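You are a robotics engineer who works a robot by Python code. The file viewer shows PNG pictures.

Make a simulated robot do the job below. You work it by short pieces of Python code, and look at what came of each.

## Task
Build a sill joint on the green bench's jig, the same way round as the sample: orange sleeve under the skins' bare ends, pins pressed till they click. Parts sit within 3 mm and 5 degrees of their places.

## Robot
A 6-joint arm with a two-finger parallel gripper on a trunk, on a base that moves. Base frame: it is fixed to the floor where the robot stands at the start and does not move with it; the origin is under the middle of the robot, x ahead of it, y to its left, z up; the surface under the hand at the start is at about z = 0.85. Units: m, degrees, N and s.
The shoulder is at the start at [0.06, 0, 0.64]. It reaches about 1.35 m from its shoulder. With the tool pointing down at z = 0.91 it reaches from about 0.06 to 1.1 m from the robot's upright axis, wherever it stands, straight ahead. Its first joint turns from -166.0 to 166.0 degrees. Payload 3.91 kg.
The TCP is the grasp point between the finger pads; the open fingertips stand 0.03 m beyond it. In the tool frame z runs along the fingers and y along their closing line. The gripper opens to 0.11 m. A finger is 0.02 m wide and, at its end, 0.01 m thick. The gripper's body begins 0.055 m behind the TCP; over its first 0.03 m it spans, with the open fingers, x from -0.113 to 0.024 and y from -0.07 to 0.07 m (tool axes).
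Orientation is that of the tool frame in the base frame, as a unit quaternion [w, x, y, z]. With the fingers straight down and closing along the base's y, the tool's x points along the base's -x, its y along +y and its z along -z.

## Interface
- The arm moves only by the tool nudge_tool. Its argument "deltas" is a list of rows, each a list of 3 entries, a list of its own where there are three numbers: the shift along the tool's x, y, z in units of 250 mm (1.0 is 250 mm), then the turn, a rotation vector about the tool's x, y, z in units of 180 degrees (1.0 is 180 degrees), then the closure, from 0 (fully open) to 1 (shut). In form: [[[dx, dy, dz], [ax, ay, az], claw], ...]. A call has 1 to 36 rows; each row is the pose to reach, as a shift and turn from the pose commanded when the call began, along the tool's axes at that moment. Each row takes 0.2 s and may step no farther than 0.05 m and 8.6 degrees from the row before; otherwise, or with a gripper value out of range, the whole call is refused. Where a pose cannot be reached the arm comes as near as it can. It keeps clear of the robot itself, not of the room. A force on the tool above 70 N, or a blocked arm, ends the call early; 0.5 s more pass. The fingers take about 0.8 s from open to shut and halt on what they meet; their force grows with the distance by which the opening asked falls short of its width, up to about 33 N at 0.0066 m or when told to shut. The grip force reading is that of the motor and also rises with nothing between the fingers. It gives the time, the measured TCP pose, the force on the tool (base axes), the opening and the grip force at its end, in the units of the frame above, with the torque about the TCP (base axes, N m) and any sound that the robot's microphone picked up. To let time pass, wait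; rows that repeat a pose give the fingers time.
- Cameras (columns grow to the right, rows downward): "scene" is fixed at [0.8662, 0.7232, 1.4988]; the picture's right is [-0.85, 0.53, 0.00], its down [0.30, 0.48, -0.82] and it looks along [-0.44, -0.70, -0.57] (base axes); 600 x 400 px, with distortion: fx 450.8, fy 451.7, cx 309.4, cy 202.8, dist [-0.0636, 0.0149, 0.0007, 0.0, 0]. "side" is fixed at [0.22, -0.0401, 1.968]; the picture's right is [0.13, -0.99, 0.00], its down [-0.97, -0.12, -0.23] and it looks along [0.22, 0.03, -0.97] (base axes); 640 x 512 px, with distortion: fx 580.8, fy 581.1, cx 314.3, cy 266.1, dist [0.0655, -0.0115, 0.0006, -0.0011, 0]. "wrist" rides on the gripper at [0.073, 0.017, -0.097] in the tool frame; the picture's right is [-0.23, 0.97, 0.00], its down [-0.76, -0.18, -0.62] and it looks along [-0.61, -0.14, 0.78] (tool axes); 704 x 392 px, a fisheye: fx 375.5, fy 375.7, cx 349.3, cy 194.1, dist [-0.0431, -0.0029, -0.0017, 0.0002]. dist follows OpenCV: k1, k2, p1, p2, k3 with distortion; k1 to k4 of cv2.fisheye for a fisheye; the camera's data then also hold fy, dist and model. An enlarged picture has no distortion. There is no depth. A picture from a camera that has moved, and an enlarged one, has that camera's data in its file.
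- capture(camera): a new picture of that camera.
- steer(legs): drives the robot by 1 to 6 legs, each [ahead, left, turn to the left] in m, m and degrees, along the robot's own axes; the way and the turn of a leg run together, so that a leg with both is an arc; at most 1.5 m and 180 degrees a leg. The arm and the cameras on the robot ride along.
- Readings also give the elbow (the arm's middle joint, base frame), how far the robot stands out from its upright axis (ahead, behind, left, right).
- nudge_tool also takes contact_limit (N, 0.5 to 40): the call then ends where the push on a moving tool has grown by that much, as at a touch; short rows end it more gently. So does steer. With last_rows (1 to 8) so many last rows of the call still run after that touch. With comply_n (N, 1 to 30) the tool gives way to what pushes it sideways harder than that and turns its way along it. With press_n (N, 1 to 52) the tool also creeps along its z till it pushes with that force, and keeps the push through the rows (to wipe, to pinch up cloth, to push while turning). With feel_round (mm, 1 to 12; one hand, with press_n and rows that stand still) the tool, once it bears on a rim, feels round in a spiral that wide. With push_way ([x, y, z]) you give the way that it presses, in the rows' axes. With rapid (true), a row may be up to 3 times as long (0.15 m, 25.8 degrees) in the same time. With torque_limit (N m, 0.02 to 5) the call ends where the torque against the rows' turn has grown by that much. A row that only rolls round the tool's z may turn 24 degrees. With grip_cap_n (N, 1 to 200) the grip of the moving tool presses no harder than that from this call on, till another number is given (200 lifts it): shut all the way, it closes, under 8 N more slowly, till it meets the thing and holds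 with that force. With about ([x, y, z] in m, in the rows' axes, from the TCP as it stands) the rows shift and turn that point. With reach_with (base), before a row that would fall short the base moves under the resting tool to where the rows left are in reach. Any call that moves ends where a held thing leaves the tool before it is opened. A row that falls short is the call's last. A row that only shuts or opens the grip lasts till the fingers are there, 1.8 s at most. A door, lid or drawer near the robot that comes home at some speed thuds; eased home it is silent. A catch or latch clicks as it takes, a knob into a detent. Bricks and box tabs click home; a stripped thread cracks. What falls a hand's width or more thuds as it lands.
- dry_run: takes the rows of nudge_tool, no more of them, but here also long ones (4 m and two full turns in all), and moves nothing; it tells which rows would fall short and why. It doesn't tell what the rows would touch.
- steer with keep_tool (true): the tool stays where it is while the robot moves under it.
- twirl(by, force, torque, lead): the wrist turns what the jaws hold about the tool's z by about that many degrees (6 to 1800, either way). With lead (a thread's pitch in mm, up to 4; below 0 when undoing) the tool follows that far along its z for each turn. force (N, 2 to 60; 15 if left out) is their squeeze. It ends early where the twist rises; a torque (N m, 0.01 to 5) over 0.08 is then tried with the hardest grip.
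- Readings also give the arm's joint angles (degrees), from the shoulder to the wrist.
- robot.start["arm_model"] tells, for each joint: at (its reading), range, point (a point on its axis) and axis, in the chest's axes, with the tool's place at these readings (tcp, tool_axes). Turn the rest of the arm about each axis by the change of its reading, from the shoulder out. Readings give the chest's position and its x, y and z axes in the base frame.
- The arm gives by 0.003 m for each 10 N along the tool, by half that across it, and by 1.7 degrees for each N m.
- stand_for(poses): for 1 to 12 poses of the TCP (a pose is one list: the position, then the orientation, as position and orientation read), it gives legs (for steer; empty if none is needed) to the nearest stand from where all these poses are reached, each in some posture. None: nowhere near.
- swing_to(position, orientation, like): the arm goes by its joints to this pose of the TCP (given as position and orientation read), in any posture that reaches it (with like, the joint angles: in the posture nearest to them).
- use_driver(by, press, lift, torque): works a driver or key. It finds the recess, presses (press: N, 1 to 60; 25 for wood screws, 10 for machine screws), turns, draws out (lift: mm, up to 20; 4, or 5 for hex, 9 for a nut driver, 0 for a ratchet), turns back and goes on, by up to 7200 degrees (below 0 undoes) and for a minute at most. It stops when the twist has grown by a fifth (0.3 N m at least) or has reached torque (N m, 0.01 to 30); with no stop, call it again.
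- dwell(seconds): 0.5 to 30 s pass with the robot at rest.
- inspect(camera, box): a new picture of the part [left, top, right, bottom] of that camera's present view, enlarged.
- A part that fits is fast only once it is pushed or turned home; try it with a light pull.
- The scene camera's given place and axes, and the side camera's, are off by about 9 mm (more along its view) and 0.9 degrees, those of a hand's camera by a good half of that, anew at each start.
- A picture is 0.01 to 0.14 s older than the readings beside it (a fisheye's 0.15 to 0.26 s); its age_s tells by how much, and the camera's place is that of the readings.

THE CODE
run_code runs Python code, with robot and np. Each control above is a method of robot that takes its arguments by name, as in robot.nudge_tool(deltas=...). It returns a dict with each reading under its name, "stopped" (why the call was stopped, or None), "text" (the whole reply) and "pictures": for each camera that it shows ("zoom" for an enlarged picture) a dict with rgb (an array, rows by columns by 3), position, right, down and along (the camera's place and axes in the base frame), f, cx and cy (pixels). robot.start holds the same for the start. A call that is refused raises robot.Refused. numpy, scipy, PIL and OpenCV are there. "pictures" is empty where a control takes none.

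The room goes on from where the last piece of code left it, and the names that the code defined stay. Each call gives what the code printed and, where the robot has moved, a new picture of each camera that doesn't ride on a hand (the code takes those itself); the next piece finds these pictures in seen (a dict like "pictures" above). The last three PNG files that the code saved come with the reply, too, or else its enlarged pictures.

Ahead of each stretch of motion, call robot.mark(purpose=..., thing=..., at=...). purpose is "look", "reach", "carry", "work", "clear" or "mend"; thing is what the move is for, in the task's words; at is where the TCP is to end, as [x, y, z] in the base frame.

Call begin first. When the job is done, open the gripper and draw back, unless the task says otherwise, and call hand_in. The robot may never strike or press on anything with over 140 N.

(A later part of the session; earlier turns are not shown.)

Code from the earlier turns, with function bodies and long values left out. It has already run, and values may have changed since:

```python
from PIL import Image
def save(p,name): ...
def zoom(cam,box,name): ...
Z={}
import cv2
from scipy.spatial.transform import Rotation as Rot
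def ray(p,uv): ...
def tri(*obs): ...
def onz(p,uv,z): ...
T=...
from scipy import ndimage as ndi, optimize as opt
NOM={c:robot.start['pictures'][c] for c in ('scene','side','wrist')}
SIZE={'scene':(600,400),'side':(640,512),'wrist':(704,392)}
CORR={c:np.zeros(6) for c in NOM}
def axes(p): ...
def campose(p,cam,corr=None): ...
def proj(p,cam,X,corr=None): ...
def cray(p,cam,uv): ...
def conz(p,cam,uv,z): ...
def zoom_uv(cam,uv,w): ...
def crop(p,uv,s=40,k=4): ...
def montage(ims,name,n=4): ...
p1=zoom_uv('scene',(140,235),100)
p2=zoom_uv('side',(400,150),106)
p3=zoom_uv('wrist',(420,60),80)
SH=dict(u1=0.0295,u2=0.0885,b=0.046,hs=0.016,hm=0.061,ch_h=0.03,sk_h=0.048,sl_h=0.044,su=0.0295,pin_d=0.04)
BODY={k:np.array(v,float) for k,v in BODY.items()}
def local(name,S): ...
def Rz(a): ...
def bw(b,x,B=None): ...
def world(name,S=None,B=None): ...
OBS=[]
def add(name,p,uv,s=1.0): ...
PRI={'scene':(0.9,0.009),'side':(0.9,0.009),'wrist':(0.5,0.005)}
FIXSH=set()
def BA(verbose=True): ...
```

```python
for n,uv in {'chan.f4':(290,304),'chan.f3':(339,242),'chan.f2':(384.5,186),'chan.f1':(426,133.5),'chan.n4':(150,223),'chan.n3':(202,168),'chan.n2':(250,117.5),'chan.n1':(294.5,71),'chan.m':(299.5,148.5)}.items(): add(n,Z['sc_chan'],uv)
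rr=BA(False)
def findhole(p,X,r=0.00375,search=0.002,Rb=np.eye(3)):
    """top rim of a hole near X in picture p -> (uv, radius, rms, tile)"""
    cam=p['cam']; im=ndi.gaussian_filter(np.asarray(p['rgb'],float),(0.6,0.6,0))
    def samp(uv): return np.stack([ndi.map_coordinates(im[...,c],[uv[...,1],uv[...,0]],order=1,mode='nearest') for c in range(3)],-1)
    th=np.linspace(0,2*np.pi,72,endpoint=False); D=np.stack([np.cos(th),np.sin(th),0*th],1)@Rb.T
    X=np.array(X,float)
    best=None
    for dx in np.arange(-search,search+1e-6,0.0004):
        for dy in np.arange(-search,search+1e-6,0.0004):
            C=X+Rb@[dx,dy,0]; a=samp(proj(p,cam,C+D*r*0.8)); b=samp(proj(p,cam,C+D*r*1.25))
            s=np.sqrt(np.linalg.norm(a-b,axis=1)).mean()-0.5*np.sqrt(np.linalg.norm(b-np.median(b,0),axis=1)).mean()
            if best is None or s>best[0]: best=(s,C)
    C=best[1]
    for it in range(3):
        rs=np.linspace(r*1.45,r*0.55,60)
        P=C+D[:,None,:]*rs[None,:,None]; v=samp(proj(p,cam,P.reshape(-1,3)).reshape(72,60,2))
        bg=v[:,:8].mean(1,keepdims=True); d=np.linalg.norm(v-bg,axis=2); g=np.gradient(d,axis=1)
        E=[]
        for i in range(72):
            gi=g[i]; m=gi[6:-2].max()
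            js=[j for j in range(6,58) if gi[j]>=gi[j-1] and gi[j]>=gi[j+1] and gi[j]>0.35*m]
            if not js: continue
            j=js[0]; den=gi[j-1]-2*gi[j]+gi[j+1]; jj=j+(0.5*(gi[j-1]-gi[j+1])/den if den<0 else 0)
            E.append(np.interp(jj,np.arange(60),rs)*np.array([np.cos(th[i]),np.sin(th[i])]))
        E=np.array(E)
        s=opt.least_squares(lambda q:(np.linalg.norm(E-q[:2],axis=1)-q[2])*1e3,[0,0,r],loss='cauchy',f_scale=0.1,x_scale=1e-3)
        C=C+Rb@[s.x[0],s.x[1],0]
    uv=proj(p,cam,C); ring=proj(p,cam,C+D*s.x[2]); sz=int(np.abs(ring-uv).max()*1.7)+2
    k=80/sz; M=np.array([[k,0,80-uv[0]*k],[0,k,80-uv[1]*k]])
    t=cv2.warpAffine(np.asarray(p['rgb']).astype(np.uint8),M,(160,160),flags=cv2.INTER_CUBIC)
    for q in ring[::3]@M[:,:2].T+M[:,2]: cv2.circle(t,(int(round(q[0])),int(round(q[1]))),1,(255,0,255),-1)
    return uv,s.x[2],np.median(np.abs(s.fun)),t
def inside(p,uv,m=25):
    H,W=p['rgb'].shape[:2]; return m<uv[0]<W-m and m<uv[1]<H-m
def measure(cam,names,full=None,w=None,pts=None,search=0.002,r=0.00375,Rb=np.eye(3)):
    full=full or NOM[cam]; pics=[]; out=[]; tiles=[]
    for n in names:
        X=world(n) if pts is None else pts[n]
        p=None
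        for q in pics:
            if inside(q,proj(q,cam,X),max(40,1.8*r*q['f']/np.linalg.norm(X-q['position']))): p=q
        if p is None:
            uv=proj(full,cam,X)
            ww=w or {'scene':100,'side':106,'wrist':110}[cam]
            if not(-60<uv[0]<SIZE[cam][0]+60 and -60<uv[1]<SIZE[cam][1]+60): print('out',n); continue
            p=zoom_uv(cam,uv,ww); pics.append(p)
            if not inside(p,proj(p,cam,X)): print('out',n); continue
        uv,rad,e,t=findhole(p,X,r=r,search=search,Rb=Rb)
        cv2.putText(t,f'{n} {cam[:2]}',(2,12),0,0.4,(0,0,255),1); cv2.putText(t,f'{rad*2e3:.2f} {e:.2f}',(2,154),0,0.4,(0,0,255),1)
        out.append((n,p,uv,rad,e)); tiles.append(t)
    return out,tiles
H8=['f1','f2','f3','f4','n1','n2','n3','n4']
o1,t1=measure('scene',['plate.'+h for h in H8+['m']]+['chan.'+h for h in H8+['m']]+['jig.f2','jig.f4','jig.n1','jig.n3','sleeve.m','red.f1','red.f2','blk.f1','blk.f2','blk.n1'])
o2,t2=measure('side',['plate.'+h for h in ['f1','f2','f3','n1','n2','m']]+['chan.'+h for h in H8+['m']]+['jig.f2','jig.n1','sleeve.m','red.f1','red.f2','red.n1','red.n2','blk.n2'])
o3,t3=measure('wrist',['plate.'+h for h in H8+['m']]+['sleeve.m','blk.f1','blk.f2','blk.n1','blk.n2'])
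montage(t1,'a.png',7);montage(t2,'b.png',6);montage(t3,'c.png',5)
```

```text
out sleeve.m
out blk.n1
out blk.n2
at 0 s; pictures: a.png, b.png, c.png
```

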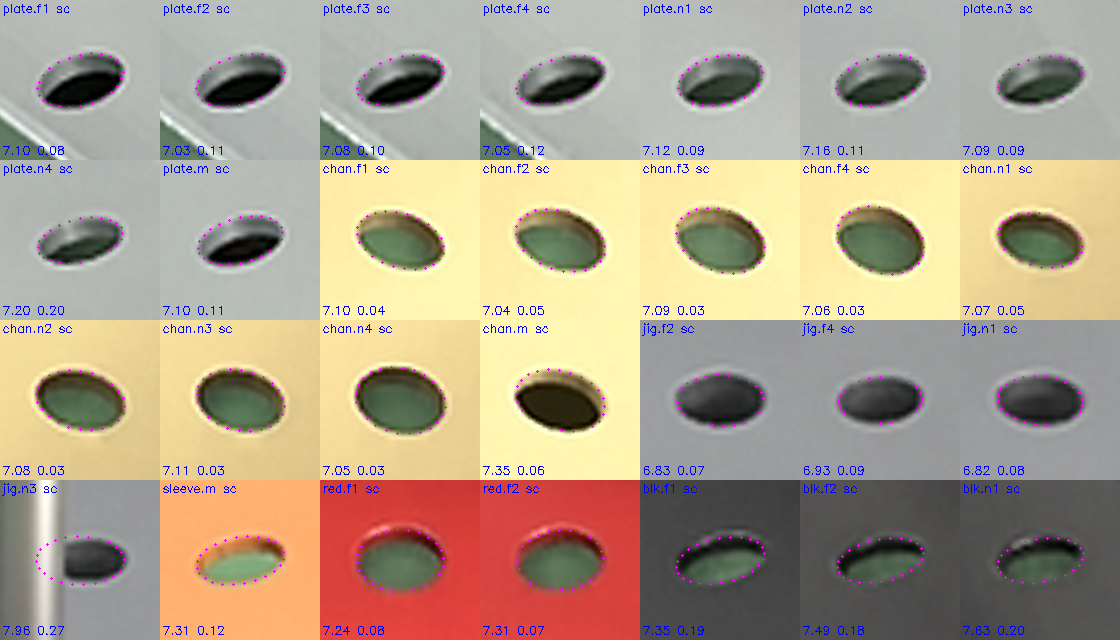

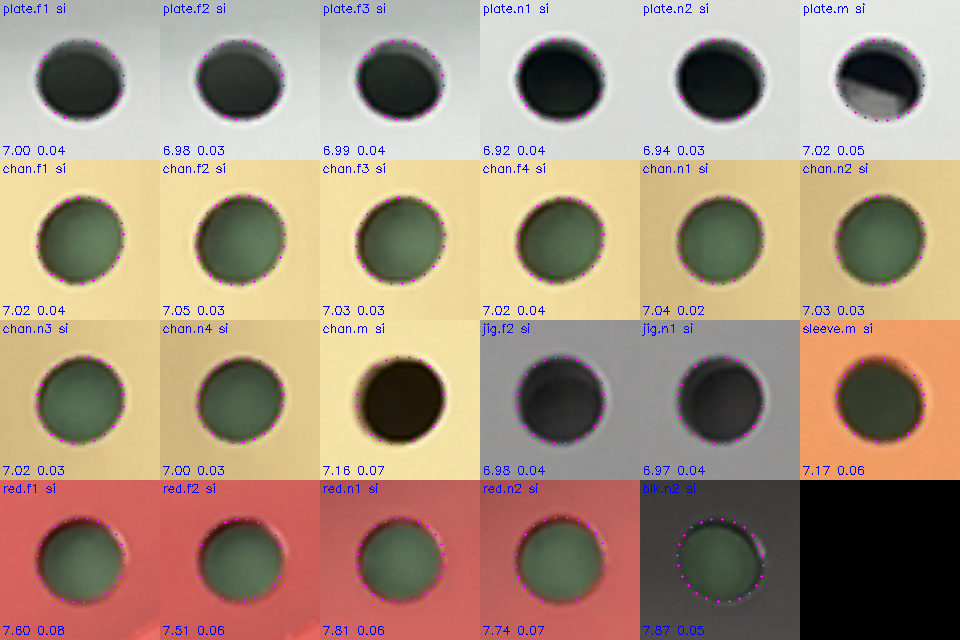

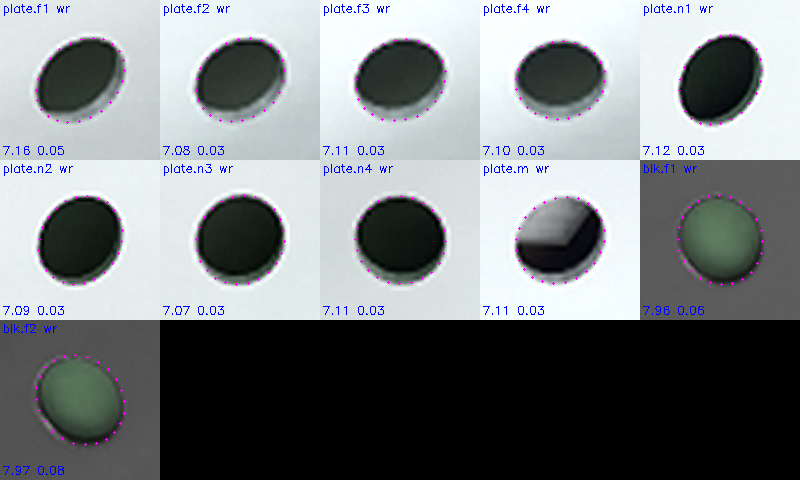

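```python
new=[o for o in o1+o2+o3 if o[0]!='jig.n3']
keys={(o[0],o[1]['cam']) for o in new}
OBS[:]=[(n,p,uv,s*1.5) for (n,p,uv,s) in OBS if (n,p['cam']) not in keys]
for n,p,uv,rad,e in new: add(n,p,uv,0.8 if n[:3] in('red','blk','sle') or n=='chan.m' else 0.4)
rr=BA()
def ctri(*obs):
    A=np.zeros((3,3));b=np.zeros(3);rs=[]
    for p,uv in obs:
        o,d=cray(p,p['cam'],uv);M=np.eye(3)-np.outer(d,d);A+=M;b+=M@o;rs.append((o,M))
    X=np.linalg.solve(A,b)
    return X,max(np.linalg.norm(M@(X-o)) for o,M in rs)
def wb(b,X): q=BODY[b]; return (np.asarray(X)-q[:3])@Rz(q[3])
def show(b,name,*obs):
    X,e=ctri(*[(Z[k],uv) for k,uv in obs]); print(name,(wb(b,X)*1e3).round(1),round(e*1e3,2),X)
show('plate','c_nearL',('sc_plate',(565,236)),('sd_plate',(112,335)),('w0_plate',(566.5,111)))
show('plate','c_nearR',('sc_plate',(236,23)),('w0_plate',(26,428)))
show('plate','fl_topL',('sc_plate',(361,327)),('sd_plate',(75.5,125)),('w0_plate',(625,341)))
show('plate','fl_topR',('sc_plate',(38,85)),('w0_plate',(126.5,579)))
show('plate','fl_inL',('sd_plate',(76,141)),('w0_plate',(609,329)))
show('sleeve','farL',('sc_plate',(526,98)),('sd_plate',(281,367)),('w0_plate',(384,128)))
show('sleeve','nearL',('sc_plate',(584,65)),('sd_plate',(299,441)),('w0_plate',(346,29)))
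show('sleeve','farR',('sc_plate',(469,67)),('sd_plate',(371,351)),('w0_plate',(286,194)))
show('sleeve','nearR',('sc_plate',(527,35)),('w0_plate',(243,104)))
show('sleeve','foot_farL',('sc_plate',(530,164)),('sd_plate',(269,388)))
show('sleeve','foot_nearL',('sc_left',(510,185)),('sd_plate',(291,474)),('w0_plate',(327,16)))
show('chan','top4n',('sc_chan',(160,269)),('sd_chan',(286,41.5)))
show('chan','top4f',('sc_chan',(203,288)),('sd_chan',(242.5,47)))
show('chan','top1n',('sc_chan',(377,31)),('sd_chan',(321,467)))
show('chan','top1f',('sc_chan',(416,47)),('sd_chan',(275,473)))
show('chan','c4n',('sc_chan',(91,257)),('sd_chan',(365,41)))
show('chan','c4f',('sc_chan',(271,366)),('sd_chan',(188.5,66)))
show('chan','c1f',('sc_chan',(473,105)),('sd_chan',(216.5,485)))
show('chan','foot4n',('sc_chan',(151,292)),('sd_chan',(304,49)))
show('red','top2f',('sc_jig',(149,307)),('sd_red',(389,102)))
show('red','top2n',('sc_jig',(176,260)),('sd_red',(454,207)))
show('red','top1n',('sc_jig',(348,295)),('sd_red',(194,358)))
show('red','top1f',('sc_jig',(328,345)),('sd_red',(131,254)))
show('red','c1n',('sc_jig',(359,315)),('sd_red',(258,458)))
show('red','c2f',('sc_s2',(324,63)),('sd_red',(358,66)))
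show('blk','top2f',('sc_left',(312,37)),('w0_blk',(177,476)),('sd_right',(404,90)))
show('blk','top2n',('sc_left',(363,20)),('w0_blk',(78,275)),('sd_right',(404,160)))
show('blk','foot2n',('w0_blk',(119,208)),('sd_right',(381,188)))
show('blk','c2n',('w0_blk',(59,81)),('sd_right',(381,229)))
show('jig','farL',('sc_jig',(416,297)),('sd_jig',(51.5,151)))
show('jig','nearL',('sc_jig',(537,190)),('sd_jig',(89.5,445)))
```

```text
scene [-1.38 -0.09  0.77] [2.5 2.  9.5] +- [0.06 0.18 0.13] [4.  4.2 6.9]
side [-0.09 -0.06 -0.1 ] [  3.   -4.  -11.2] +- [0.09 0.09 0.21] [3.3 3.2 6.5]
wrist [-0.37 -0.1   0.11] [ 0.7 -0.4  0.1] +- [0.13 0.17 0.18] [2.7 2.6 3.7]
{'u1': 30.16, 'u2': 90.5, 'b': 46.24, 'hs': 16.5, 'hm': 60.81, 'ch_h': 24.98, 'sk_h': 48.0, 'sl_h': 44.0, 'su': 29.5, 'pin_d': 42.16}
jig [  0.3519  -0.0216   0.87   -72.9501] +- [0.0032 0.0029 0.0049 0.2302]
plate [  0.7614  -0.1905   0.8683 -72.9624] +- [0.0035 0.0028 0.0049 0.2176]
sleeve [  0.6298  -0.1759   0.8953 -71.    ] +- [ 0.0031  0.0027  0.0047 60.    ]
chan [ 0.3166  0.3353  0.8542 16.1045] +- [0.0035 0.0044 0.0049 0.2181]
red [  0.4813   0.1462   0.854  -50.746 ] +- [0.0029 0.0033 0.0049 0.2512]
blk [  0.6473  -0.3391   0.854  -86.6476] +- [0.0033 0.0033 0.005  0.2495]
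rack [  0.4537  -0.3527   0.9362 -72.9251] +- [0.0033 0.0035 0.0046 0.6343]
rms mm 0.19839773832920876 worst [('jig.f1s', 'side', np.float64(0.75)), ('jig.n2s', 'scene', np.float64(0.58)), ('rack.p2', 'side', np.float64(0.53)), ('rack.p4', 'side', np.float64(0.5)), ('blk.f2', 'side', np.float64(0.49)), ('rack.p4', 'scene', np.float64(0.48))]
c_nearL [-161.   -57.9   -0.2] 0.48 [ 0.6589 -0.0535  0.8681]
c_nearR [160.3 -58.3  -0.4] 0.44 [ 0.7526 -0.3609  0.8679]
fl_topL [-160.7   61.    18.3] 0.55 [ 0.7726 -0.019   0.8867]
fl_topR [160.7  61.   16.8] 0.2 [ 0.8668 -0.3264  0.8851]
fl_inL [-160.    59.3    2.1] 0.41 [ 0.7712 -0.0202  0.8704]
farL [-25.   21.    0.3] 0.5 [ 0.6414 -0.1454  0.8956]
nearL [-24.8 -21.1  -0.6] 0.25 [ 0.6017 -0.1594  0.8947]
farR [24.6 20.8  0.1] 0.48 [ 0.6574 -0.1925  0.8954]
nearR [ 24.9 -21.3  -0.3] 0.06 [ 0.6178 -0.2064  0.895 ]
foot_farL [-24.2  25.5 -43.6] 0.38 [ 0.646  -0.1448  0.8517]
foot_nearL [-25.3 -26.  -42.5] 1.13 [ 0.5969 -0.1604  0.8529]
top4n [135.6 -13.7  23.4] 0.04 [0.4507 0.3597 0.8775]
top4f [134.9  12.8  27.6] 0.17 [0.4427 0.385  0.8818]
top1n [-136.1  -13.8   23.8] 0.29 [0.1897 0.2842 0.8779]
top1f [-135.5   13.6   25.4] 0.2 [0.1827 0.3108 0.8795]
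c4n [135.2 -58.2  -0.5] 0.1 [0.4626 0.3169 0.8537]
c4f [135.4  58.3  -0. ] 0.51 [0.4305 0.4289 0.8541]
c1f [-135.9   58.3   -0. ] 0.17 [0.1699 0.3536 0.8541]
foot4n [135.3 -17.8   0.5] 0.61 [0.4515 0.3557 0.8546]
top2f [56.2 23.7 44.4] 0.16 [0.5352 0.1177 0.8984]
top2n [ 56.  -24.6  43.7] 0.27 [0.4977 0.0873 0.8977]
top1n [-56.  -23.8  44.2] 0.45 [0.4275 0.1745 0.8982]
top1f [-56.1  23.4  44.2] 0.18 [0.4639 0.2045 0.8982]
c1n [-56.2 -58.5  -1.1] 0.63 [0.4004 0.1528 0.8529]
c2f [56.5 57.6 -1.4] 0.1 [0.5616 0.1389 0.8526]
top2f [56.4 23.8 43.4] 0.75 [ 0.6744 -0.3941  0.8973]
top2n [ 56.7 -23.1  43.4] 0.97 [ 0.6276 -0.397   0.8973]
foot2n [ 55.  -30.1   2.7] 0.02 [ 0.6205 -0.3958  0.8567]
c2n [ 55.5 -58.1   1.2] 0.11 [ 0.5926 -0.3979  0.8551]
farL [-180.6   74.8   -1.3] 0.32 [0.3705 0.173  0.8687]
nearL [-180.8  -74.8   -1.1] 0.33 [0.2274 0.1293 0.8689]
at 0 s; pictures: none, as the robot has not moved
```

```python
from scipy.spatial.transform import Slerp
R0=np.diag([-1.,1,-1])
def Rt(psi): return Rz(psi)@R0
def q2R(q): return Rot.from_quat([q[1],q[2],q[3],q[0]]).as_matrix()
ST={'r':robot.start,'claw':0.0}
MOUNTS=[q2R(robot.start['orientation']).T@axes(NOM['wrist'])]
def pose():
    r=ST['r']; return np.array(r['position'],float),q2R(r['orientation'])
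def w2c(w): return float(np.clip(1-w/0.11,0,1))
def report(r):
    p,R=np.array(r['position']),q2R(r['orientation']); e=Rot.from_matrix(R@R0.T).as_euler('zyx',degrees=True)
    print('t',r['t'],'pos',p,'yaw/tilt',e.round(2),'F',r['wrist_force'],'M',r['moment'],'w',r['grip_width'],'gf',r['gripper_force'],'stop',r['stopped'])
    known=('t:','position','orientation','wrist_force','moment','grip_width','gripper_force','elbow','robot x','stands out','chest')
    for l in r['text'].split('\n'):
        if not l.startswith(known): print('   ',l)
def send(poses,claws,**kw):
    p0,Ra=pose(); rows=[]
    for (p,R),c in zip(poses,claws):
        rows.append([list(map(float,Ra.T@(p-p0)/0.25)),list(map(float,Rot.from_matrix(Ra.T@R).as_rotvec()/np.pi)),float(c)])
    if kw.pop('dry',False):
        print(robot.dry_run(deltas=rows)['text']); return
    r=robot.nudge_tool(deltas=rows,**kw); ST['r']=r; ST['claw']=claws[-1]; report(r); return r
def path(pts,R1,claw=None,vmax=0.042,wmax=7.5,rad=0.04,rot_span=(0,1),claw_span=(0,0.8),nmin=2):
    p0,Ra=pose(); P=[p0]+[np.array(p,float) for p in pts]
    dense=[P[0]]
    for i in range(1,len(P)-1):
        a,b,c=P[i-1:i+2]; la,lc=np.linalg.norm(a-b),np.linalg.norm(c-b)
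        ra=rad[i-1] if np.ndim(rad) else rad
        A=b+(a-b)/la*min(ra,la*(0.5 if i>1 else 0.7)); C=b+(c-b)/lc*min(ra,lc*(0.5 if i<len(P)-2 else 0.7))
        for t in np.linspace(0,1,20): dense.append((1-t)**2*A+2*t*(1-t)*b+t*t*C)
    dense.append(P[-1]); dense=np.array(dense); s=np.r_[0,np.cumsum(np.linalg.norm(np.diff(dense,axis=0),axis=1))]+np.arange(len(dense))*1e-9
    rv=Rot.from_matrix(Ra.T@R1).as_rotvec(); c0=ST['claw']; c1=c0 if claw is None else claw
    def frac(f,sp): return np.clip((f-sp[0])/(sp[1]-sp[0]),0,1)
    for n in range(nmin,37):
        tt=np.arange(1,n+1)/n; a=min(0.35,2.5/n)
        f=np.where(tt<a,tt**2/(2*a),np.where(tt>1-a,1-a-(1-tt)**2/(2*a),tt-a/2))/(1-a)
        ps=np.stack([np.interp(f*s[-1],s,dense[:,k]) for k in range(3)],1); fr=frac(f,rot_span)
        if np.linalg.norm(np.diff(np.vstack([p0,ps]),axis=0),axis=1).max()<=vmax and np.diff(np.r_[0,fr]).max()*np.degrees(np.linalg.norm(rv))<=wmax: break
    else: raise ValueError('too long')
    return [(p,Ra@Rot.from_rotvec(rv*x).as_matrix()) for p,x in zip(ps,fr)],[c0+(c1-c0)*x for x in frac(f,claw_span)]
def go(pts,R1,claw=None,pk={},**kw):
    ps,cs=path(pts,R1,claw,**pk); return send(ps,cs,**kw)
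def wcap(name=None):
    r=robot.capture(camera='wrist'); p=r['pictures']['wrist']; p['cam']='wrist'
    MOUNTS.append(pose()[1].T@axes(p))
    if name: save(p,name)
    return p
g=bw('plate',[0,0.060,0.032]); hov=g+[0,0,0.06]
robot.mark(purpose='reach',thing='grey plate',at=list(map(float,g)))
go([hov],Rt(BODY['plate'][3]),w2c(0.035))
W1=wcap('a.png')
```

```text
t 3.8 pos [ 0.8196 -0.1729  0.9599] yaw/tilt [-72.76  -0.3   -0.36] F [-1.0, 0.5, 0.1] M [0.01, -0.02, 0.02] w 0.0352 gf 0.1 stop None
    joint angles: [12.8, 17.7, 0.0, 79.3, -0.3, 82.5, 60.1]
    joints allow a turn about the tool's z of: [110.0, -230.0]
at 4 s; pictures: scene, side, a.png
```

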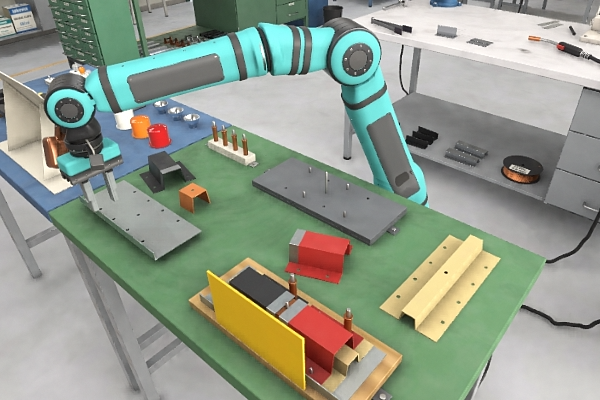

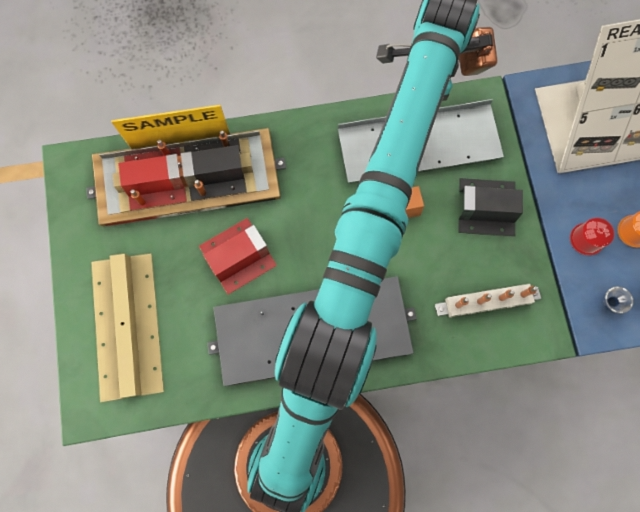

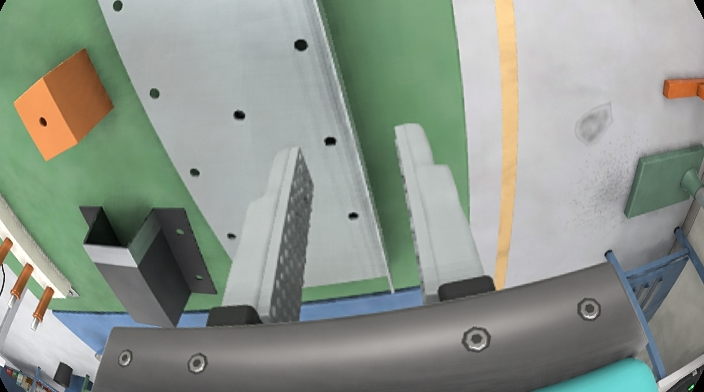

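```python
o4,t4=measure('wrist',['plate.'+h for h in ['f2','f3','f4','n1','n2','n3','n4','m']]+['sleeve.m','blk.f1','blk.f2'],full=W1,search=0.004)
o5,t5=measure('side',['plate.n3','plate.n4','plate.f4','blk.f1','blk.f2','blk.n1','jig.f4'])
montage(t4+t5,'a.png',6)
Z['w1_f']=zoom_uv('wrist',(350,170),200); save(Z['w1_f'],'b.png')
Z['sc1_f']=zoom_uv('scene',(100,190),100); save(Z['sc1_f'],'c.png')
```

```text
at 4 s; pictures: a.png, b.png, c.png
```

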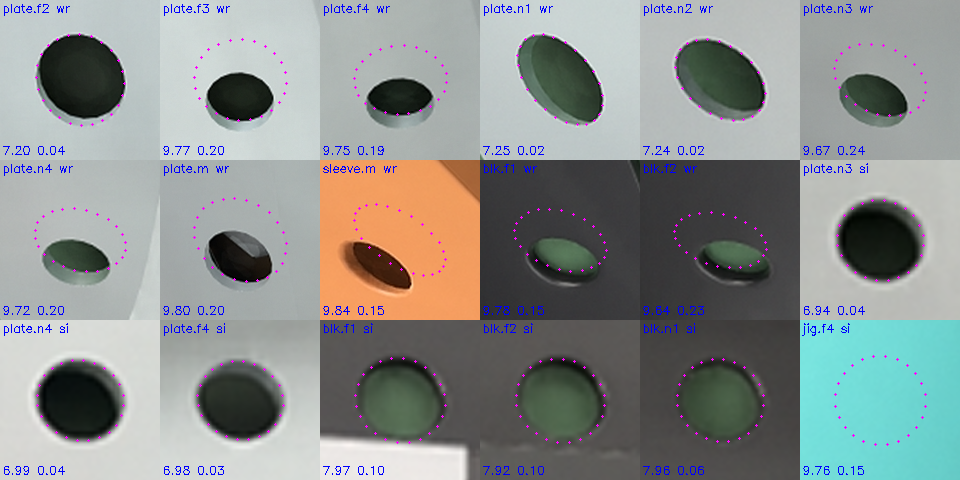

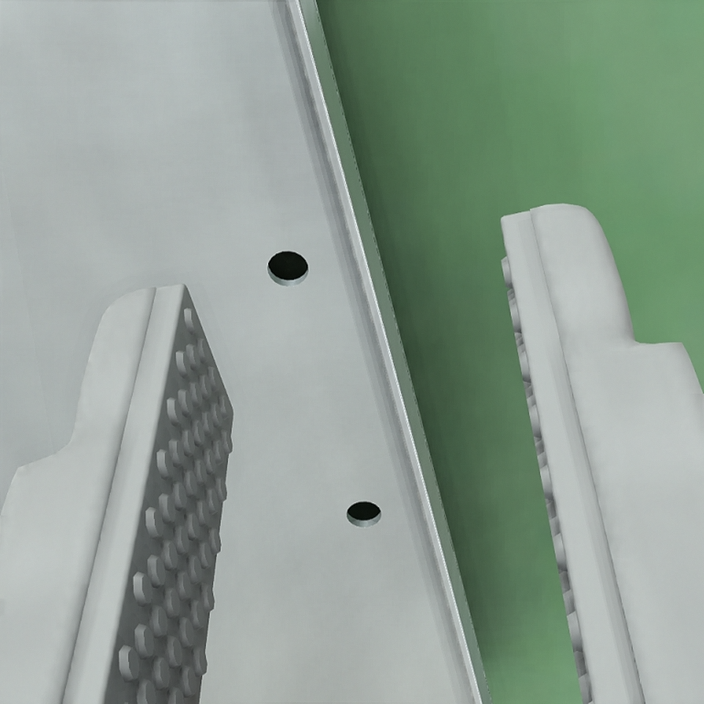

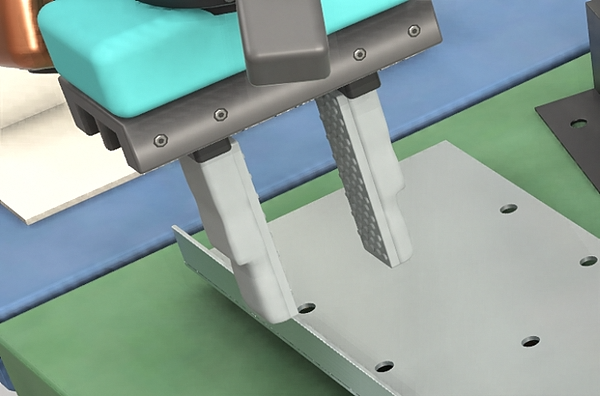

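```python
def take(os_,skip=(),rmax=0.0042,emax=0.13,floor=None):
    for n,p,uv,rad,e in os_:
        if n in skip or rad>rmax or rad<0.003 or e>emax: print('skip',n,p['cam']); continue
        if floor: p['floor']=floor
        add(n,p,uv,0.8 if n[:3] in('red','blk','sle') or n=='chan.m' else 0.4)
OBS[:]=[o for o in OBS if not(o[0]=='blk.f2' and o[1]['cam']=='side')]
take(o4,floor=0.00015); take(o5,skip=('jig.f4',)); rr=BA()
o4,t4=measure('wrist',['plate.'+h for h in ['f3','f4','n3','n4','m']]+['sleeve.m','blk.f1','blk.f2'],full=W1,search=0.003)
montage(t4,'a.png',4)
take(o4,floor=0.00015); rr=BA()
Z['w1_sL']=zoom_uv('wrist',(160,350),110); save(Z['w1_sL'],'b.png')
Z['w1_sR']=zoom_uv('wrist',(532,325),160); save(Z['w1_sR'],'c.png')
```

```text
skip plate.f3 wrist
skip plate.f4 wrist
skip plate.n3 wrist
skip plate.n4 wrist
skip plate.m wrist
skip sleeve.m wrist
skip blk.f1 wrist
skip blk.f2 wrist
skip jig.f4 side
scene [-1.38 -0.01  0.82] [ 0.3 -3.  18.2] +- [0.06 0.16 0.12] [3.2 3.  3.7]
side [-0.11 -0.03 -0.01] [ 4.8 -3.6 -6.1] +- [0.08 0.08 0.19] [2.5 2.3 4.1]
wrist [-0.44 -0.14  0.21] [-0.9 -2.3 -2.1] +- [0.12 0.14 0.17] [1.  2.2 2.8]
{'u1': 29.9, 'u2': 89.7, 'b': 45.84, 'hs': 16.36, 'hm': 60.29, 'ch_h': 24.77, 'sk_h': 48.0, 'sl_h': 44.0, 'su': 29.5, 'pin_d': 41.79}
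jig [  0.3517  -0.024    0.8746 -73.0523] +- [0.0015 0.002  0.0034 0.2111]
plate [  0.7572  -0.1921   0.8729 -73.0588] +- [0.0007 0.0007 0.0034 0.1975]
sleeve [  0.6268  -0.1774   0.8997 -71.    ] +- [ 0.0008  0.001   0.0034 60.    ]
chan [ 0.3173  0.3299  0.8589 16.0048] +- [0.0024 0.0027 0.0034 0.1971]
red [  0.4802   0.1422   0.8587 -50.8428] +- [0.0017 0.002  0.0034 0.2337]
blk [  0.6439  -0.3391   0.8587 -86.7259] +- [0.0007 0.0007 0.0034 0.2195]
rack [  0.452   -0.3523   0.9403 -73.0243] +- [0.0012 0.0015 0.0035 0.6267]
rms mm 0.17775719400687337 worst [('jig.f1s', 'side', np.float64(0.74)), ('jig.n2s', 'scene', np.float64(0.58)), ('rack.p2', 'side', np.float64(0.49)), ('rack.p4', 'scene', np.float64(0.46)), ('rack.p4', 'side', np.float64(0.46)), ('rack.p1', 'scene', np.float64(0.39))]
skip plate.m wrist
scene [-1.37 -0.03  0.81] [ 0.4 -3.1 18. ] +- [0.05 0.16 0.12] [3.1 3.  2.9]
side [-0.1  -0.04 -0.04] [ 5.1 -3.9 -6.3] +- [0.08 0.07 0.19] [2.3 2.2 3.6]
wrist [-0.53 -0.17  0.18] [-0.5 -2.5 -2.3] +- [0.07 0.13 0.16] [0.9 2.1 2.7]
{'u1': 29.9, 'u2': 89.7, 'b': 45.85, 'hs': 16.35, 'hm': 60.29, 'ch_h': 24.77, 'sk_h': 48.0, 'sl_h': 44.0, 'su': 29.5, 'pin_d': 41.8}
jig [  0.352   -0.0241   0.8748 -73.0298] +- [0.0013 0.0017 0.0034 0.2088]
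plate [  0.7577  -0.1921   0.8732 -73.0304] +- [0.0006 0.0004 0.0034 0.1949]
sleeve [  0.6272  -0.1775   0.8999 -71.    ] +- [ 0.0007  0.0007  0.0034 60.    ]
chan [ 0.3174  0.3297  0.8591 16.0318] +- [0.0023 0.0021 0.0034 0.1948]
red [  0.4804   0.1421   0.8589 -50.8155] +- [0.0016 0.0014 0.0034 0.2318]
blk [  0.6444  -0.3391   0.859  -86.7262] +- [0.0005 0.0006 0.0034 0.2148]
rack [  0.4524  -0.3524   0.9405 -72.9977] +- [0.0009 0.0014 0.0035 0.6262]
rms mm 0.17432122170032316 worst [('jig.f1s', 'side', np.float64(0.75)), ('jig.n2s', 'scene', np.float64(0.59)), ('rack.p2', 'side', np.float64(0.5)), ('rack.p4', 'side', np.float64(0.47)), ('rack.p4', 'scene', np.float64(0.47)), ('rack.p1', 'scene', np.float64(0.4))]
at 4 s; pictures: a.png, b.png, c.png
```

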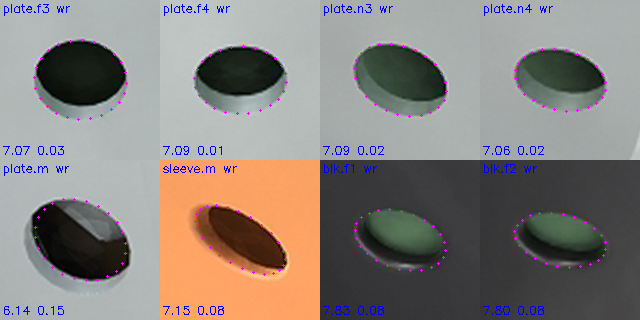

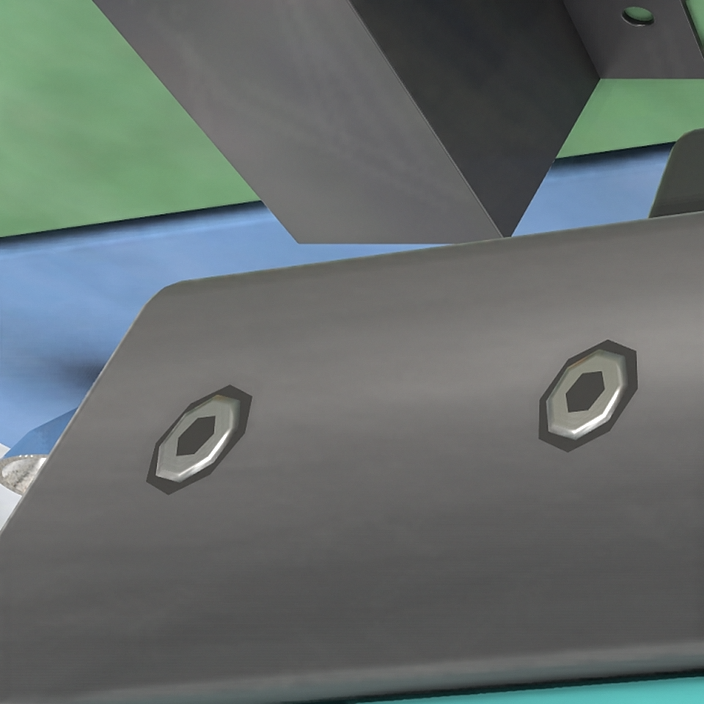

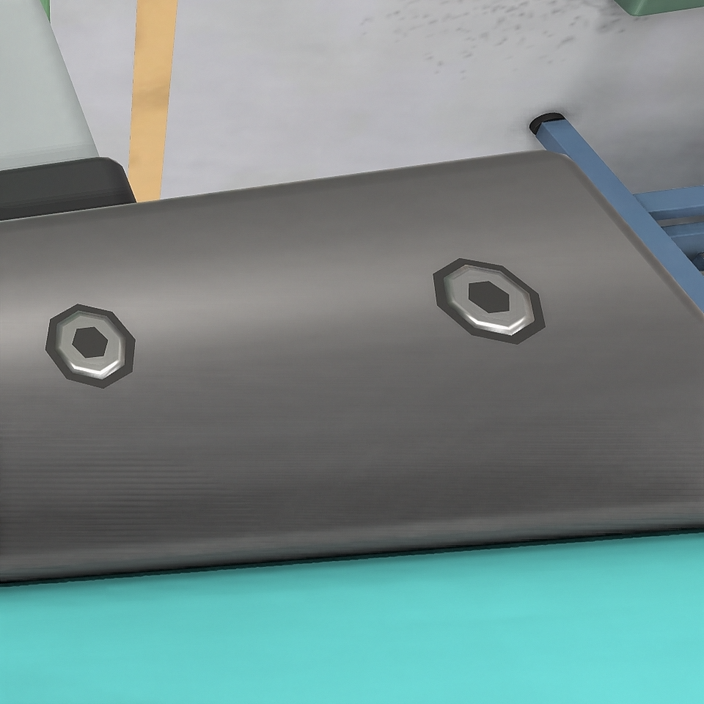

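```python
def mount(): return Rot.from_matrix(np.array(MOUNTS)).mean().as_matrix()
def toolpose(Wp,r):
    return (np.array(r['position'],float),axes(Wp),r['grip_width'])
TP0=toolpose(NOM['wrist'],robot.start); TP1=toolpose(W1,ST['r'])
SH.update(sx=0.02,sy1=0.03,sy2=0.055,sz=-0.062,fx=0.009,fo=0.0007,fz=0.03)
HARD={'fz':(0.03,0.0004)}
def toolloc(f,S,w):
    if f[0]=='s': return np.array([S['sx'],[-S['sy2'],-S['sy1'],S['sy1'],S['sy2']][int(f[1])-1],S['sz']])
    return np.array([S['fx']*(1 if f[2]=='n' else -1),(w/2+S['fo'])*(1 if f[1]=='p' else -1),S['fz']])
TOBS=[]
def tadd(f,p,uv,tp,s=1.5): TOBS.append((f,p,np.array(uv,float),s,tp))
tadd('s1',Z['w1_sL'],(196.5,436),TP1);tadd('s2',Z['w1_sL'],(585.5,391.5),TP1);tadd('s3',Z['w1_sR'],(90,342.5),TP1);tadd('s4',Z['w1_sR'],(489,296.5),TP1)
for f,uv in {'s4':(161,141),'s3':(221.5,115),'s2':(360,54.5),'s1':(414,31)}.items(): tadd(f,Z['sc1_f'],uv,TP1,0.7)
tadd('tmn',Z['w1_f'],(184,285),TP1,2);tadd('tmf',Z['w1_f'],(233,411),TP1,2);tadd('tpn',Z['w1_f'],(501,216),TP1,2)
tadd('tmn',Z['sc1_f'],(391,268),TP1,1.5);tadd('tpn',Z['sc1_f'],(298,313),TP1,1.5)
tadd('tpn',Z['w0_plate'],(461,438),TP0,2);tadd('tpf',Z['w0_plate'],(458,528),TP0,2)
def BA(verbose=True):
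    cams=list(CORR); sk=[k for k in SH if k not in FIXSH]; bs=[b for b in BODY if any(o[0].startswith(b+'.') for o in OBS)]
    x0=np.concatenate([CORR[c] for c in cams]+[[SH[k] for k in sk]]+[BODY[b] for b in bs]+[np.zeros(3)])
    ALL=[o+(None,) for o in OBS]+[('tool.'+o[0],)+o[1:] for o in TOBS]; M0=mount()
    pre=[]
    for n,p,uv,s,tp in ALL:
        o,d=ray(p,uv); Rc=axes(p); pre.append((Rc,o,Rc.T@d,p['f']*(1/(Rc.T@d)[2])/s))
    S0=dict(SH); B0={b:BODY[b].copy() for b in bs}
    def un(x):
        C={c:x[6*i:6*i+6] for i,c in enumerate(cams)}; i=6*len(cams)
        S=dict(SH); S.update(dict(zip(sk,x[i:i+len(sk)]))); i+=len(sk)
        B={b:x[i+4*j:i+4*j+4] for j,b in enumerate(bs)}; return C,S,B
    def res(x,raw=False):
        C,S,B=un(x); RC={c:Rot.from_rotvec(C[c][:3]).as_matrix() for c in cams}; r=[]; rr=[]
        RB={b:Rz(B[b][3]) for b in bs}; M=Rot.from_rotvec(x[-3:]).as_matrix()@M0
        for (n,p,uv,s,tp),(Rc,o,dc,w) in zip(ALL,pre):
            c=p['cam']; b,f=n.split('.')
            X=RB[b]@local(n,S)+B[b][:3] if tp is None else tp[0]+tp[1]@M.T@toolloc(f,S,tp[2])
            q=RC[c].T@(Rc.T@(X-o)-C[c][3:]); L=np.linalg.norm(q); e=q/L-dc
            sig=np.hypot(1/w,p.get('floor',0.00008 if tp is None else 0.00015)/L)
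            r.append(e/sig); rr.append(np.linalg.norm(e)*L)
        if raw: return np.array(rr)
        for c in cams:
            r.append(C[c][:3]/np.radians(PRI[c][0]/1.5)); r.append(C[c][3:]/(PRI[c][1]*np.array([.6,.6,1.])))
        r.append(np.array([(S[k]-HARD[k][0])/HARD[k][1] if k in HARD else (S[k]-S0[k])/0.05 for k in sk]))
        for b in bs: r.append((B[b]-B0[b])/[.2,.2,.2,60])
        r.append(x[-3:]/0.0003)
        return np.concatenate(r)
    sol=opt.least_squares(res,x0,x_scale='jac',loss='soft_l1',f_scale=2.)
    C,S,B=un(sol.x); CORR.update({c:v.copy() for c,v in C.items()}); SH.update(S); BODY.update({b:v.copy() for b,v in B.items()})
    sd=np.sqrt(np.diag(np.linalg.inv(sol.jac.T@sol.jac))); Cs,Ss,Bs=un(sd); rr=res(sol.x,True)
    if verbose:
        for c in cams: print(c,np.degrees(CORR[c][:3]).round(2),(CORR[c][3:]*1e3).round(1),'+-',np.degrees(Cs[c][:3]).round(2),(Cs[c][3:]*1e3).round(1))
        print({k:round(float(SH[k])*1e3,2) for k in SH})
        for b in bs: print(b,BODY[b],'+-',Bs[b])
        print('rms mm',np.sqrt((rr**2).mean())*1e3,'worst',[(ALL[i][0],ALL[i][1]['cam'],float(round(rr[i]*1e3,2))) for i in np.argsort(-rr)[:8]])
    return rr
rr=BA(); print((rr[len(OBS):]*1e3).round(2)); print(MOUNTS)
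show('plate','fl_topL',('sc_plate',(361,327)),('sd_plate',(75.5,125)),('w0_plate',(625,341)))
show('plate','fl_topR',('sc_plate',(38,85)),('w0_plate',(126.5,579)))
```

```text
scene [-1.34  0.23  0.98] [-2.9  5.9 17.3] +- [0.04 0.07 0.06] [1.4 0.9 1.5]
side [-0.09  0.02  0.27] [ 1.2 -2.6 -1.2] +- [0.08 0.07 0.09] [1.6 1.7 1.6]
wrist [-0.55 -0.26  0.49] [ 0.  -7.9  2.9] +- [0.04 0.05 0.08] [0.2 0.3 0.7]
{'u1': 30.0, 'u2': 89.97, 'b': 45.99, 'hs': 16.38, 'hm': 60.44, 'ch_h': 24.82, 'sk_h': 48.0, 'sl_h': 44.0, 'su': 29.5, 'pin_d': 41.91, 'sx': 22.77, 'sy1': 25.2, 'sy2': 45.93, 'sz': -63.71, 'fx': 9.26, 'fo': 0.5, 'fz': 29.9}
jig [  0.352   -0.0206   0.8666 -73.3469] +- [0.0006 0.0008 0.0007 0.118 ]
plate [  0.7579  -0.1913   0.8649 -73.3525] +- [0.0002 0.0003 0.0006 0.0873]
sleeve [  0.6271  -0.1758   0.8917 -71.    ] +- [ 0.0003  0.0004  0.0006 60.    ]
chan [ 0.3193  0.3344  0.8508 15.7198] +- [0.001  0.0011 0.0007 0.0934]
red [  0.4817   0.1454   0.8506 -51.1269] +- [0.0007 0.0008 0.0007 0.1561]
blk [  0.6435  -0.338    0.8507 -87.0412] +- [0.0003 0.0003 0.0006 0.1228]
rack [  0.4509  -0.3503   0.9326 -73.3133] +- [0.0007 0.0009 0.001  0.604 ]
rms mm 0.24428987039126374 worst [('tool.tpn', 'wrist', 1.12), ('tool.tpf', 'wrist', 1.06), ('jig.f1s', 'side', 0.76), ('jig.n2s', 'scene', 0.6), ('rack.p2', 'side', 0.57), ('rack.p4', 'side', 0.54), ('rack.p4', 'scene', 0.52), ('tool.tpn', 'scene', 0.46)]
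[0.21 0.15 0.08 0.13 0.15 0.14 0.18 0.12 0.25 0.44 0.41 0.2  0.46 1.12 1.06]
[array([[-0.2281, -0.7604, -0.608 ],
       [ 0.9736, -0.1781, -0.1425],
       [ 0.0001, -0.6245,  0.781 ]]), array([[-0.2283, -0.7623, -0.6056],
       [ 0.9736, -0.1783, -0.1426],
       [ 0.0007, -0.6222,  0.7829]])]
fl_topL [-159.8   60.7   18.2] 0.59 [ 0.7703 -0.0208  0.883 ]
fl_topR [159.8  60.6  16.6] 0.19 [ 0.8618 -0.327   0.8815]
at 4 s; pictures: none, as the robot has not moved
```

```python
def overlay(p,polys,name=None,col=(255,0,255),im=None):
    im=np.ascontiguousarray(np.asarray(p['rgb']).astype(np.uint8)) .copy() if im is None else im
    for P in polys:
        uv=proj(p,p['cam'],np.asarray(P,float).reshape(-1,3))
        for q in uv:
            if np.all(np.abs(q)<5000): cv2.circle(im,(int(round(q[0]*8)),int(round(q[1]*8))),8,col,-1,cv2.LINE_AA,3)
    if name: Image.fromarray(im).save(name)
    return im
def seg(a,b,n=30): return np.linspace(a,b,n)
p=zoom_uv('wrist',proj(W1,'wrist',bw('plate',[-0.01,0.055,0.008])),70)
save(p,'a.png')
overlay(p,[bw('plate',seg([-.05,v,z],[.05,v,z],40)) for v,z in [(0.058,0),(0.058,0.018),(0.060,0.018),(0.060,-0.002)]],'b.png')
```

```text
at 4 s; pictures: a.png, b.png
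```

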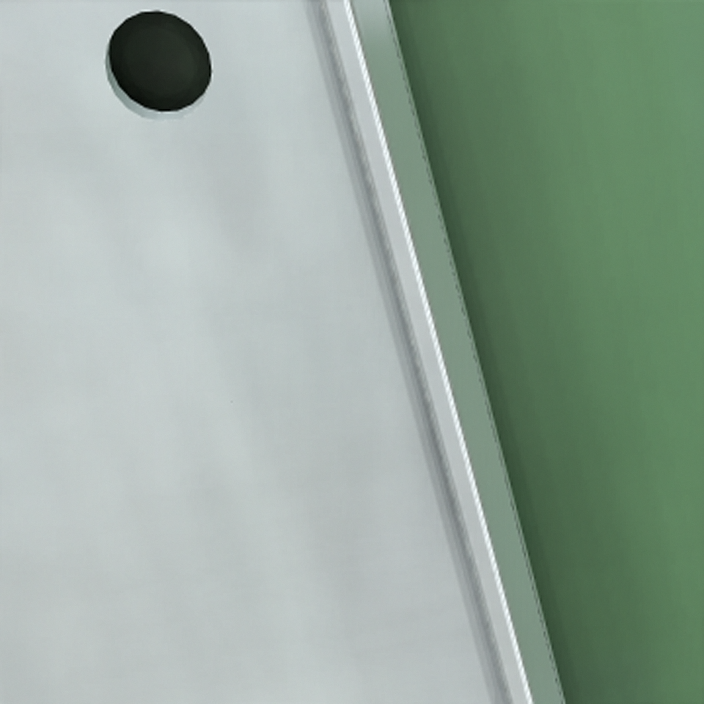

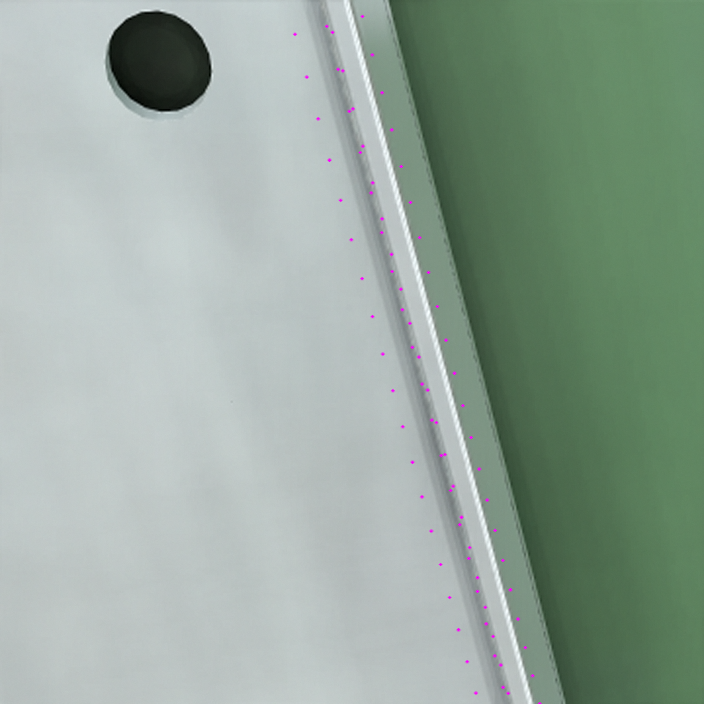

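```python
g=bw('plate',[0,0.0608,0.0325]); print(g)
robot.mark(purpose='reach',thing='grey plate',at=list(map(float,g)))
go([g],Rt(BODY['plate'][3]),w2c(0.018),pk=dict(vmax=0.016))
W2=wcap('a.png')
Z['sc2_f']=zoom_uv('scene',(105,205),100); save(Z['sc2_f'],'b.png')
```

```text
[ 0.8161 -0.1738  0.8974]
t 5.6 pos [ 0.813  -0.1731  0.9003] yaw/tilt [-73.58  -0.05   0.25] F [-1.1, -0.4, 0.6] M [-0.01, 0.02, -0.02] w 0.018 gf 0.1 stop None
    joint angles: [13.1, 17.8, 0.0, 85.6, 0.3, 76.5, 60.4]
    joints allow a turn about the tool's z of: [110.0, -230.0]
at 6 s; pictures: scene, side, a.png, b.png
```

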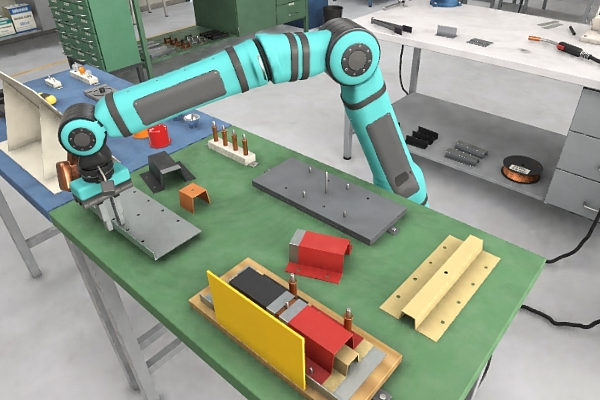

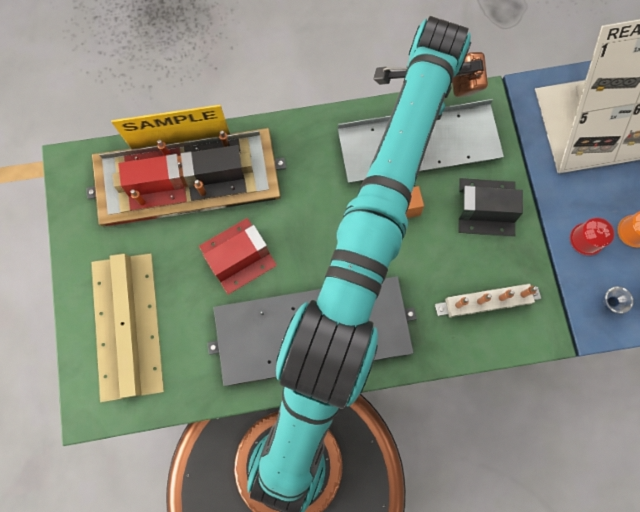

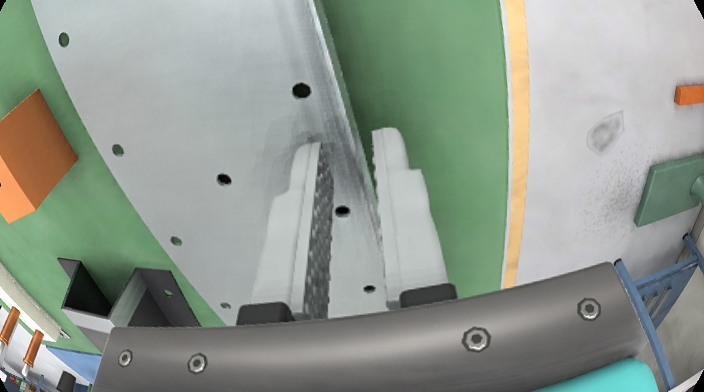

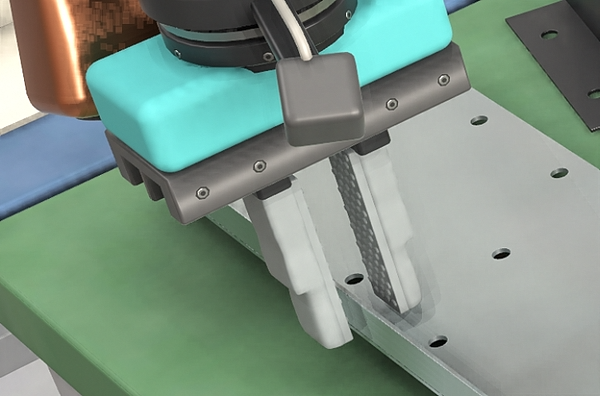

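```python
r=robot.capture(camera='wrist'); print(r['text']); print(r['pictures']['wrist']['position'],W2['position'])
print(ST['r']['text'])
print(W2['position']-axes(W2)@mount().T@[0.073,0.017,-0.097], W1['position']-axes(W1)@mount().T@[0.073,0.017,-0.097])
o6,t6=measure('wrist',['plate.'+h for h in ['f2','f3','f4','n1','n2','n3','n4','m']],full=W2,search=0.003,r=0.0035)
montage(t6,'a.png',4)
for n,p,uv,rad,e in o6: print(n,(wb('plate',conz(p,'wrist',uv,BODY['plate'][2]))*1e3).round(2))
```

```text
taken
[ 0.807  -0.101   0.9976] [ 0.807  -0.101   0.9976]
t: 5.6
position: [0.813, -0.1731, 0.9003]
orientation: [-0.001, 0.599, 0.801, 0.002]
wrist_force: [-1.1, -0.4, 0.6]
moment: [-0.01, 0.02, -0.02]
grip_width: 0.018
gripper_force: 0.1
joint angles: [13.1, 17.8, 0.0, 85.6, 0.3, 76.5, 60.4]
elbow: [0.281, -0.0506, 1.1913]
joints allow a turn about the tool's z of: [110.0, -230.0]
robot x, y, heading: [0.003, 0.0023, -0.1]
stands out: [0.897, 0.305, 0.305, 0.305]
chest position: [0.0624, -0.0011, 0.6395]
chest axes: [[1.0, 0.0, -0.0045], [0.0, 1.0, 0.0008], [0.0045, -0.0008, 1.0]]
[ 0.8115 -0.1754  0.9003] [ 0.8193 -0.1728  0.9607]
plate.f2 [-28.77  44.71   0.  ]
plate.f3 [31.   44.75  0.  ]
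plate.f4 [90.71 44.76  0.  ]
plate.n1 [-88.22 -46.45   0.  ]
plate.n2 [-28.69 -46.45   0.  ]
plate.n3 [ 30.81 -46.48   0.  ]
plate.n4 [ 90.39 -46.5    0.  ]
plate.m [ 0.5 -0.3  0. ]
at 6 s; pictures: a.png
```

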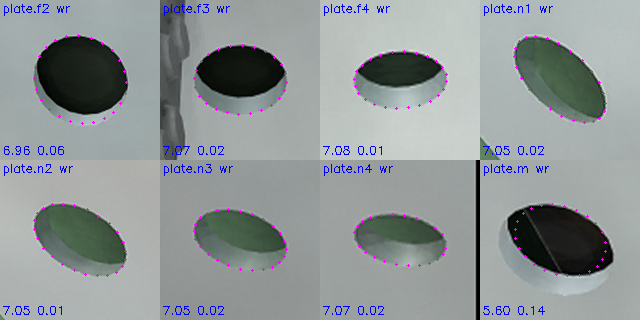

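```python
print(r.keys())
r=robot.dwell(seconds=0.5); report(r); print(r['text'])
Wx=robot.capture(camera='wrist')['pictures']['wrist']; print({k:v for k,v in Wx.items() if k!='rgb'}); print({k:v for k,v in W2.items() if k!='rgb'})
for (pp,rr_) in ((NOM['wrist'],robot.start),(W2,ST['r']),(Wx,r)):
    Rq=q2R(rr_['orientation']); print(Rq.T@(pp['position']-np.array(rr_['position'])), Rot.from_matrix(Rq.T@axes(pp)@MOUNTS[0].T).as_rotvec(degrees=True))
```

```text
dict_keys(['stopped', 'text', 'taken', 'pictures'])
t 6.1 pos [ 0.8127 -0.173   0.9006] yaw/tilt [-73.58  -0.05   0.25] F [-0.2, -0.2, -0.5] M [-0.01, -0.02, 0.04] w 0.018 gf 0.1 stop None
    mean force: [-0.04, 0.1, -0.19]
    joint angles: [13.1, 17.7, 0.0, 85.6, 0.2, 76.4, 60.4]
t: 6.1
position: [0.8127, -0.173, 0.9006]
orientation: [-0.001, 0.599, 0.801, 0.002]
wrist_force: [-0.2, -0.2, -0.5]
mean force: [-0.04, 0.1, -0.19]
moment: [-0.01, -0.02, 0.04]
grip_width: 0.018
gripper_force: 0.1
joint angles: [13.1, 17.7, 0.0, 85.6, 0.2, 76.4, 60.4]
elbow: [0.2784, -0.0499, 1.1912]
robot x, y, heading: [0.003, 0.0023, -0.1]
stands out: [0.896, 0.305, 0.305, 0.305]
chest position: [0.0623, -0.0011, 0.6395]
chest axes: [[1.0, 0.0, -0.0044], [0.0, 1.0, 0.0008], [0.0044, -0.0008, 1.0]]
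{'position': array([ 0.8067, -0.1009,  0.9979]), 'right': array([0.9983, 0.0577, 0.0016]), 'down': array([ 0.0443, -0.7831,  0.6203]), 'along': array([ 0.0371, -0.6192, -0.7844]), 'f': 375.5, 'cx': 349.3, 'cy': 194.1, 'fy': 375.7, 'dist': array([-0.0431, -0.0029, -0.0017,  0.0002]), 'model': 'fisheye', 'age_s': 0.194}
{'position': array([ 0.807 , -0.101 ,  0.9976]), 'right': array([0.9983, 0.0578, 0.0011]), 'down': array([ 0.0447, -0.7832,  0.6201]), 'along': array([ 0.0367, -0.619 , -0.7846]), 'f': 375.5, 'cx': 349.3, 'cy': 194.1, 'fy': 375.7, 'dist': array([-0.0431, -0.0029, -0.0017,  0.0002]), 'model': 'fisheye', 'age_s': 0.187, 'cam': 'wrist'}
[ 0.0747  0.0158 -0.0973] [0. 0. 0.]
[ 0.0712  0.0148 -0.097 ] [-0.0241  0.0704 -0.0794]
[ 0.0712  0.0148 -0.097 ] [-0.0499  0.0487 -0.0748]
at 6 s; pictures: scene, side
```

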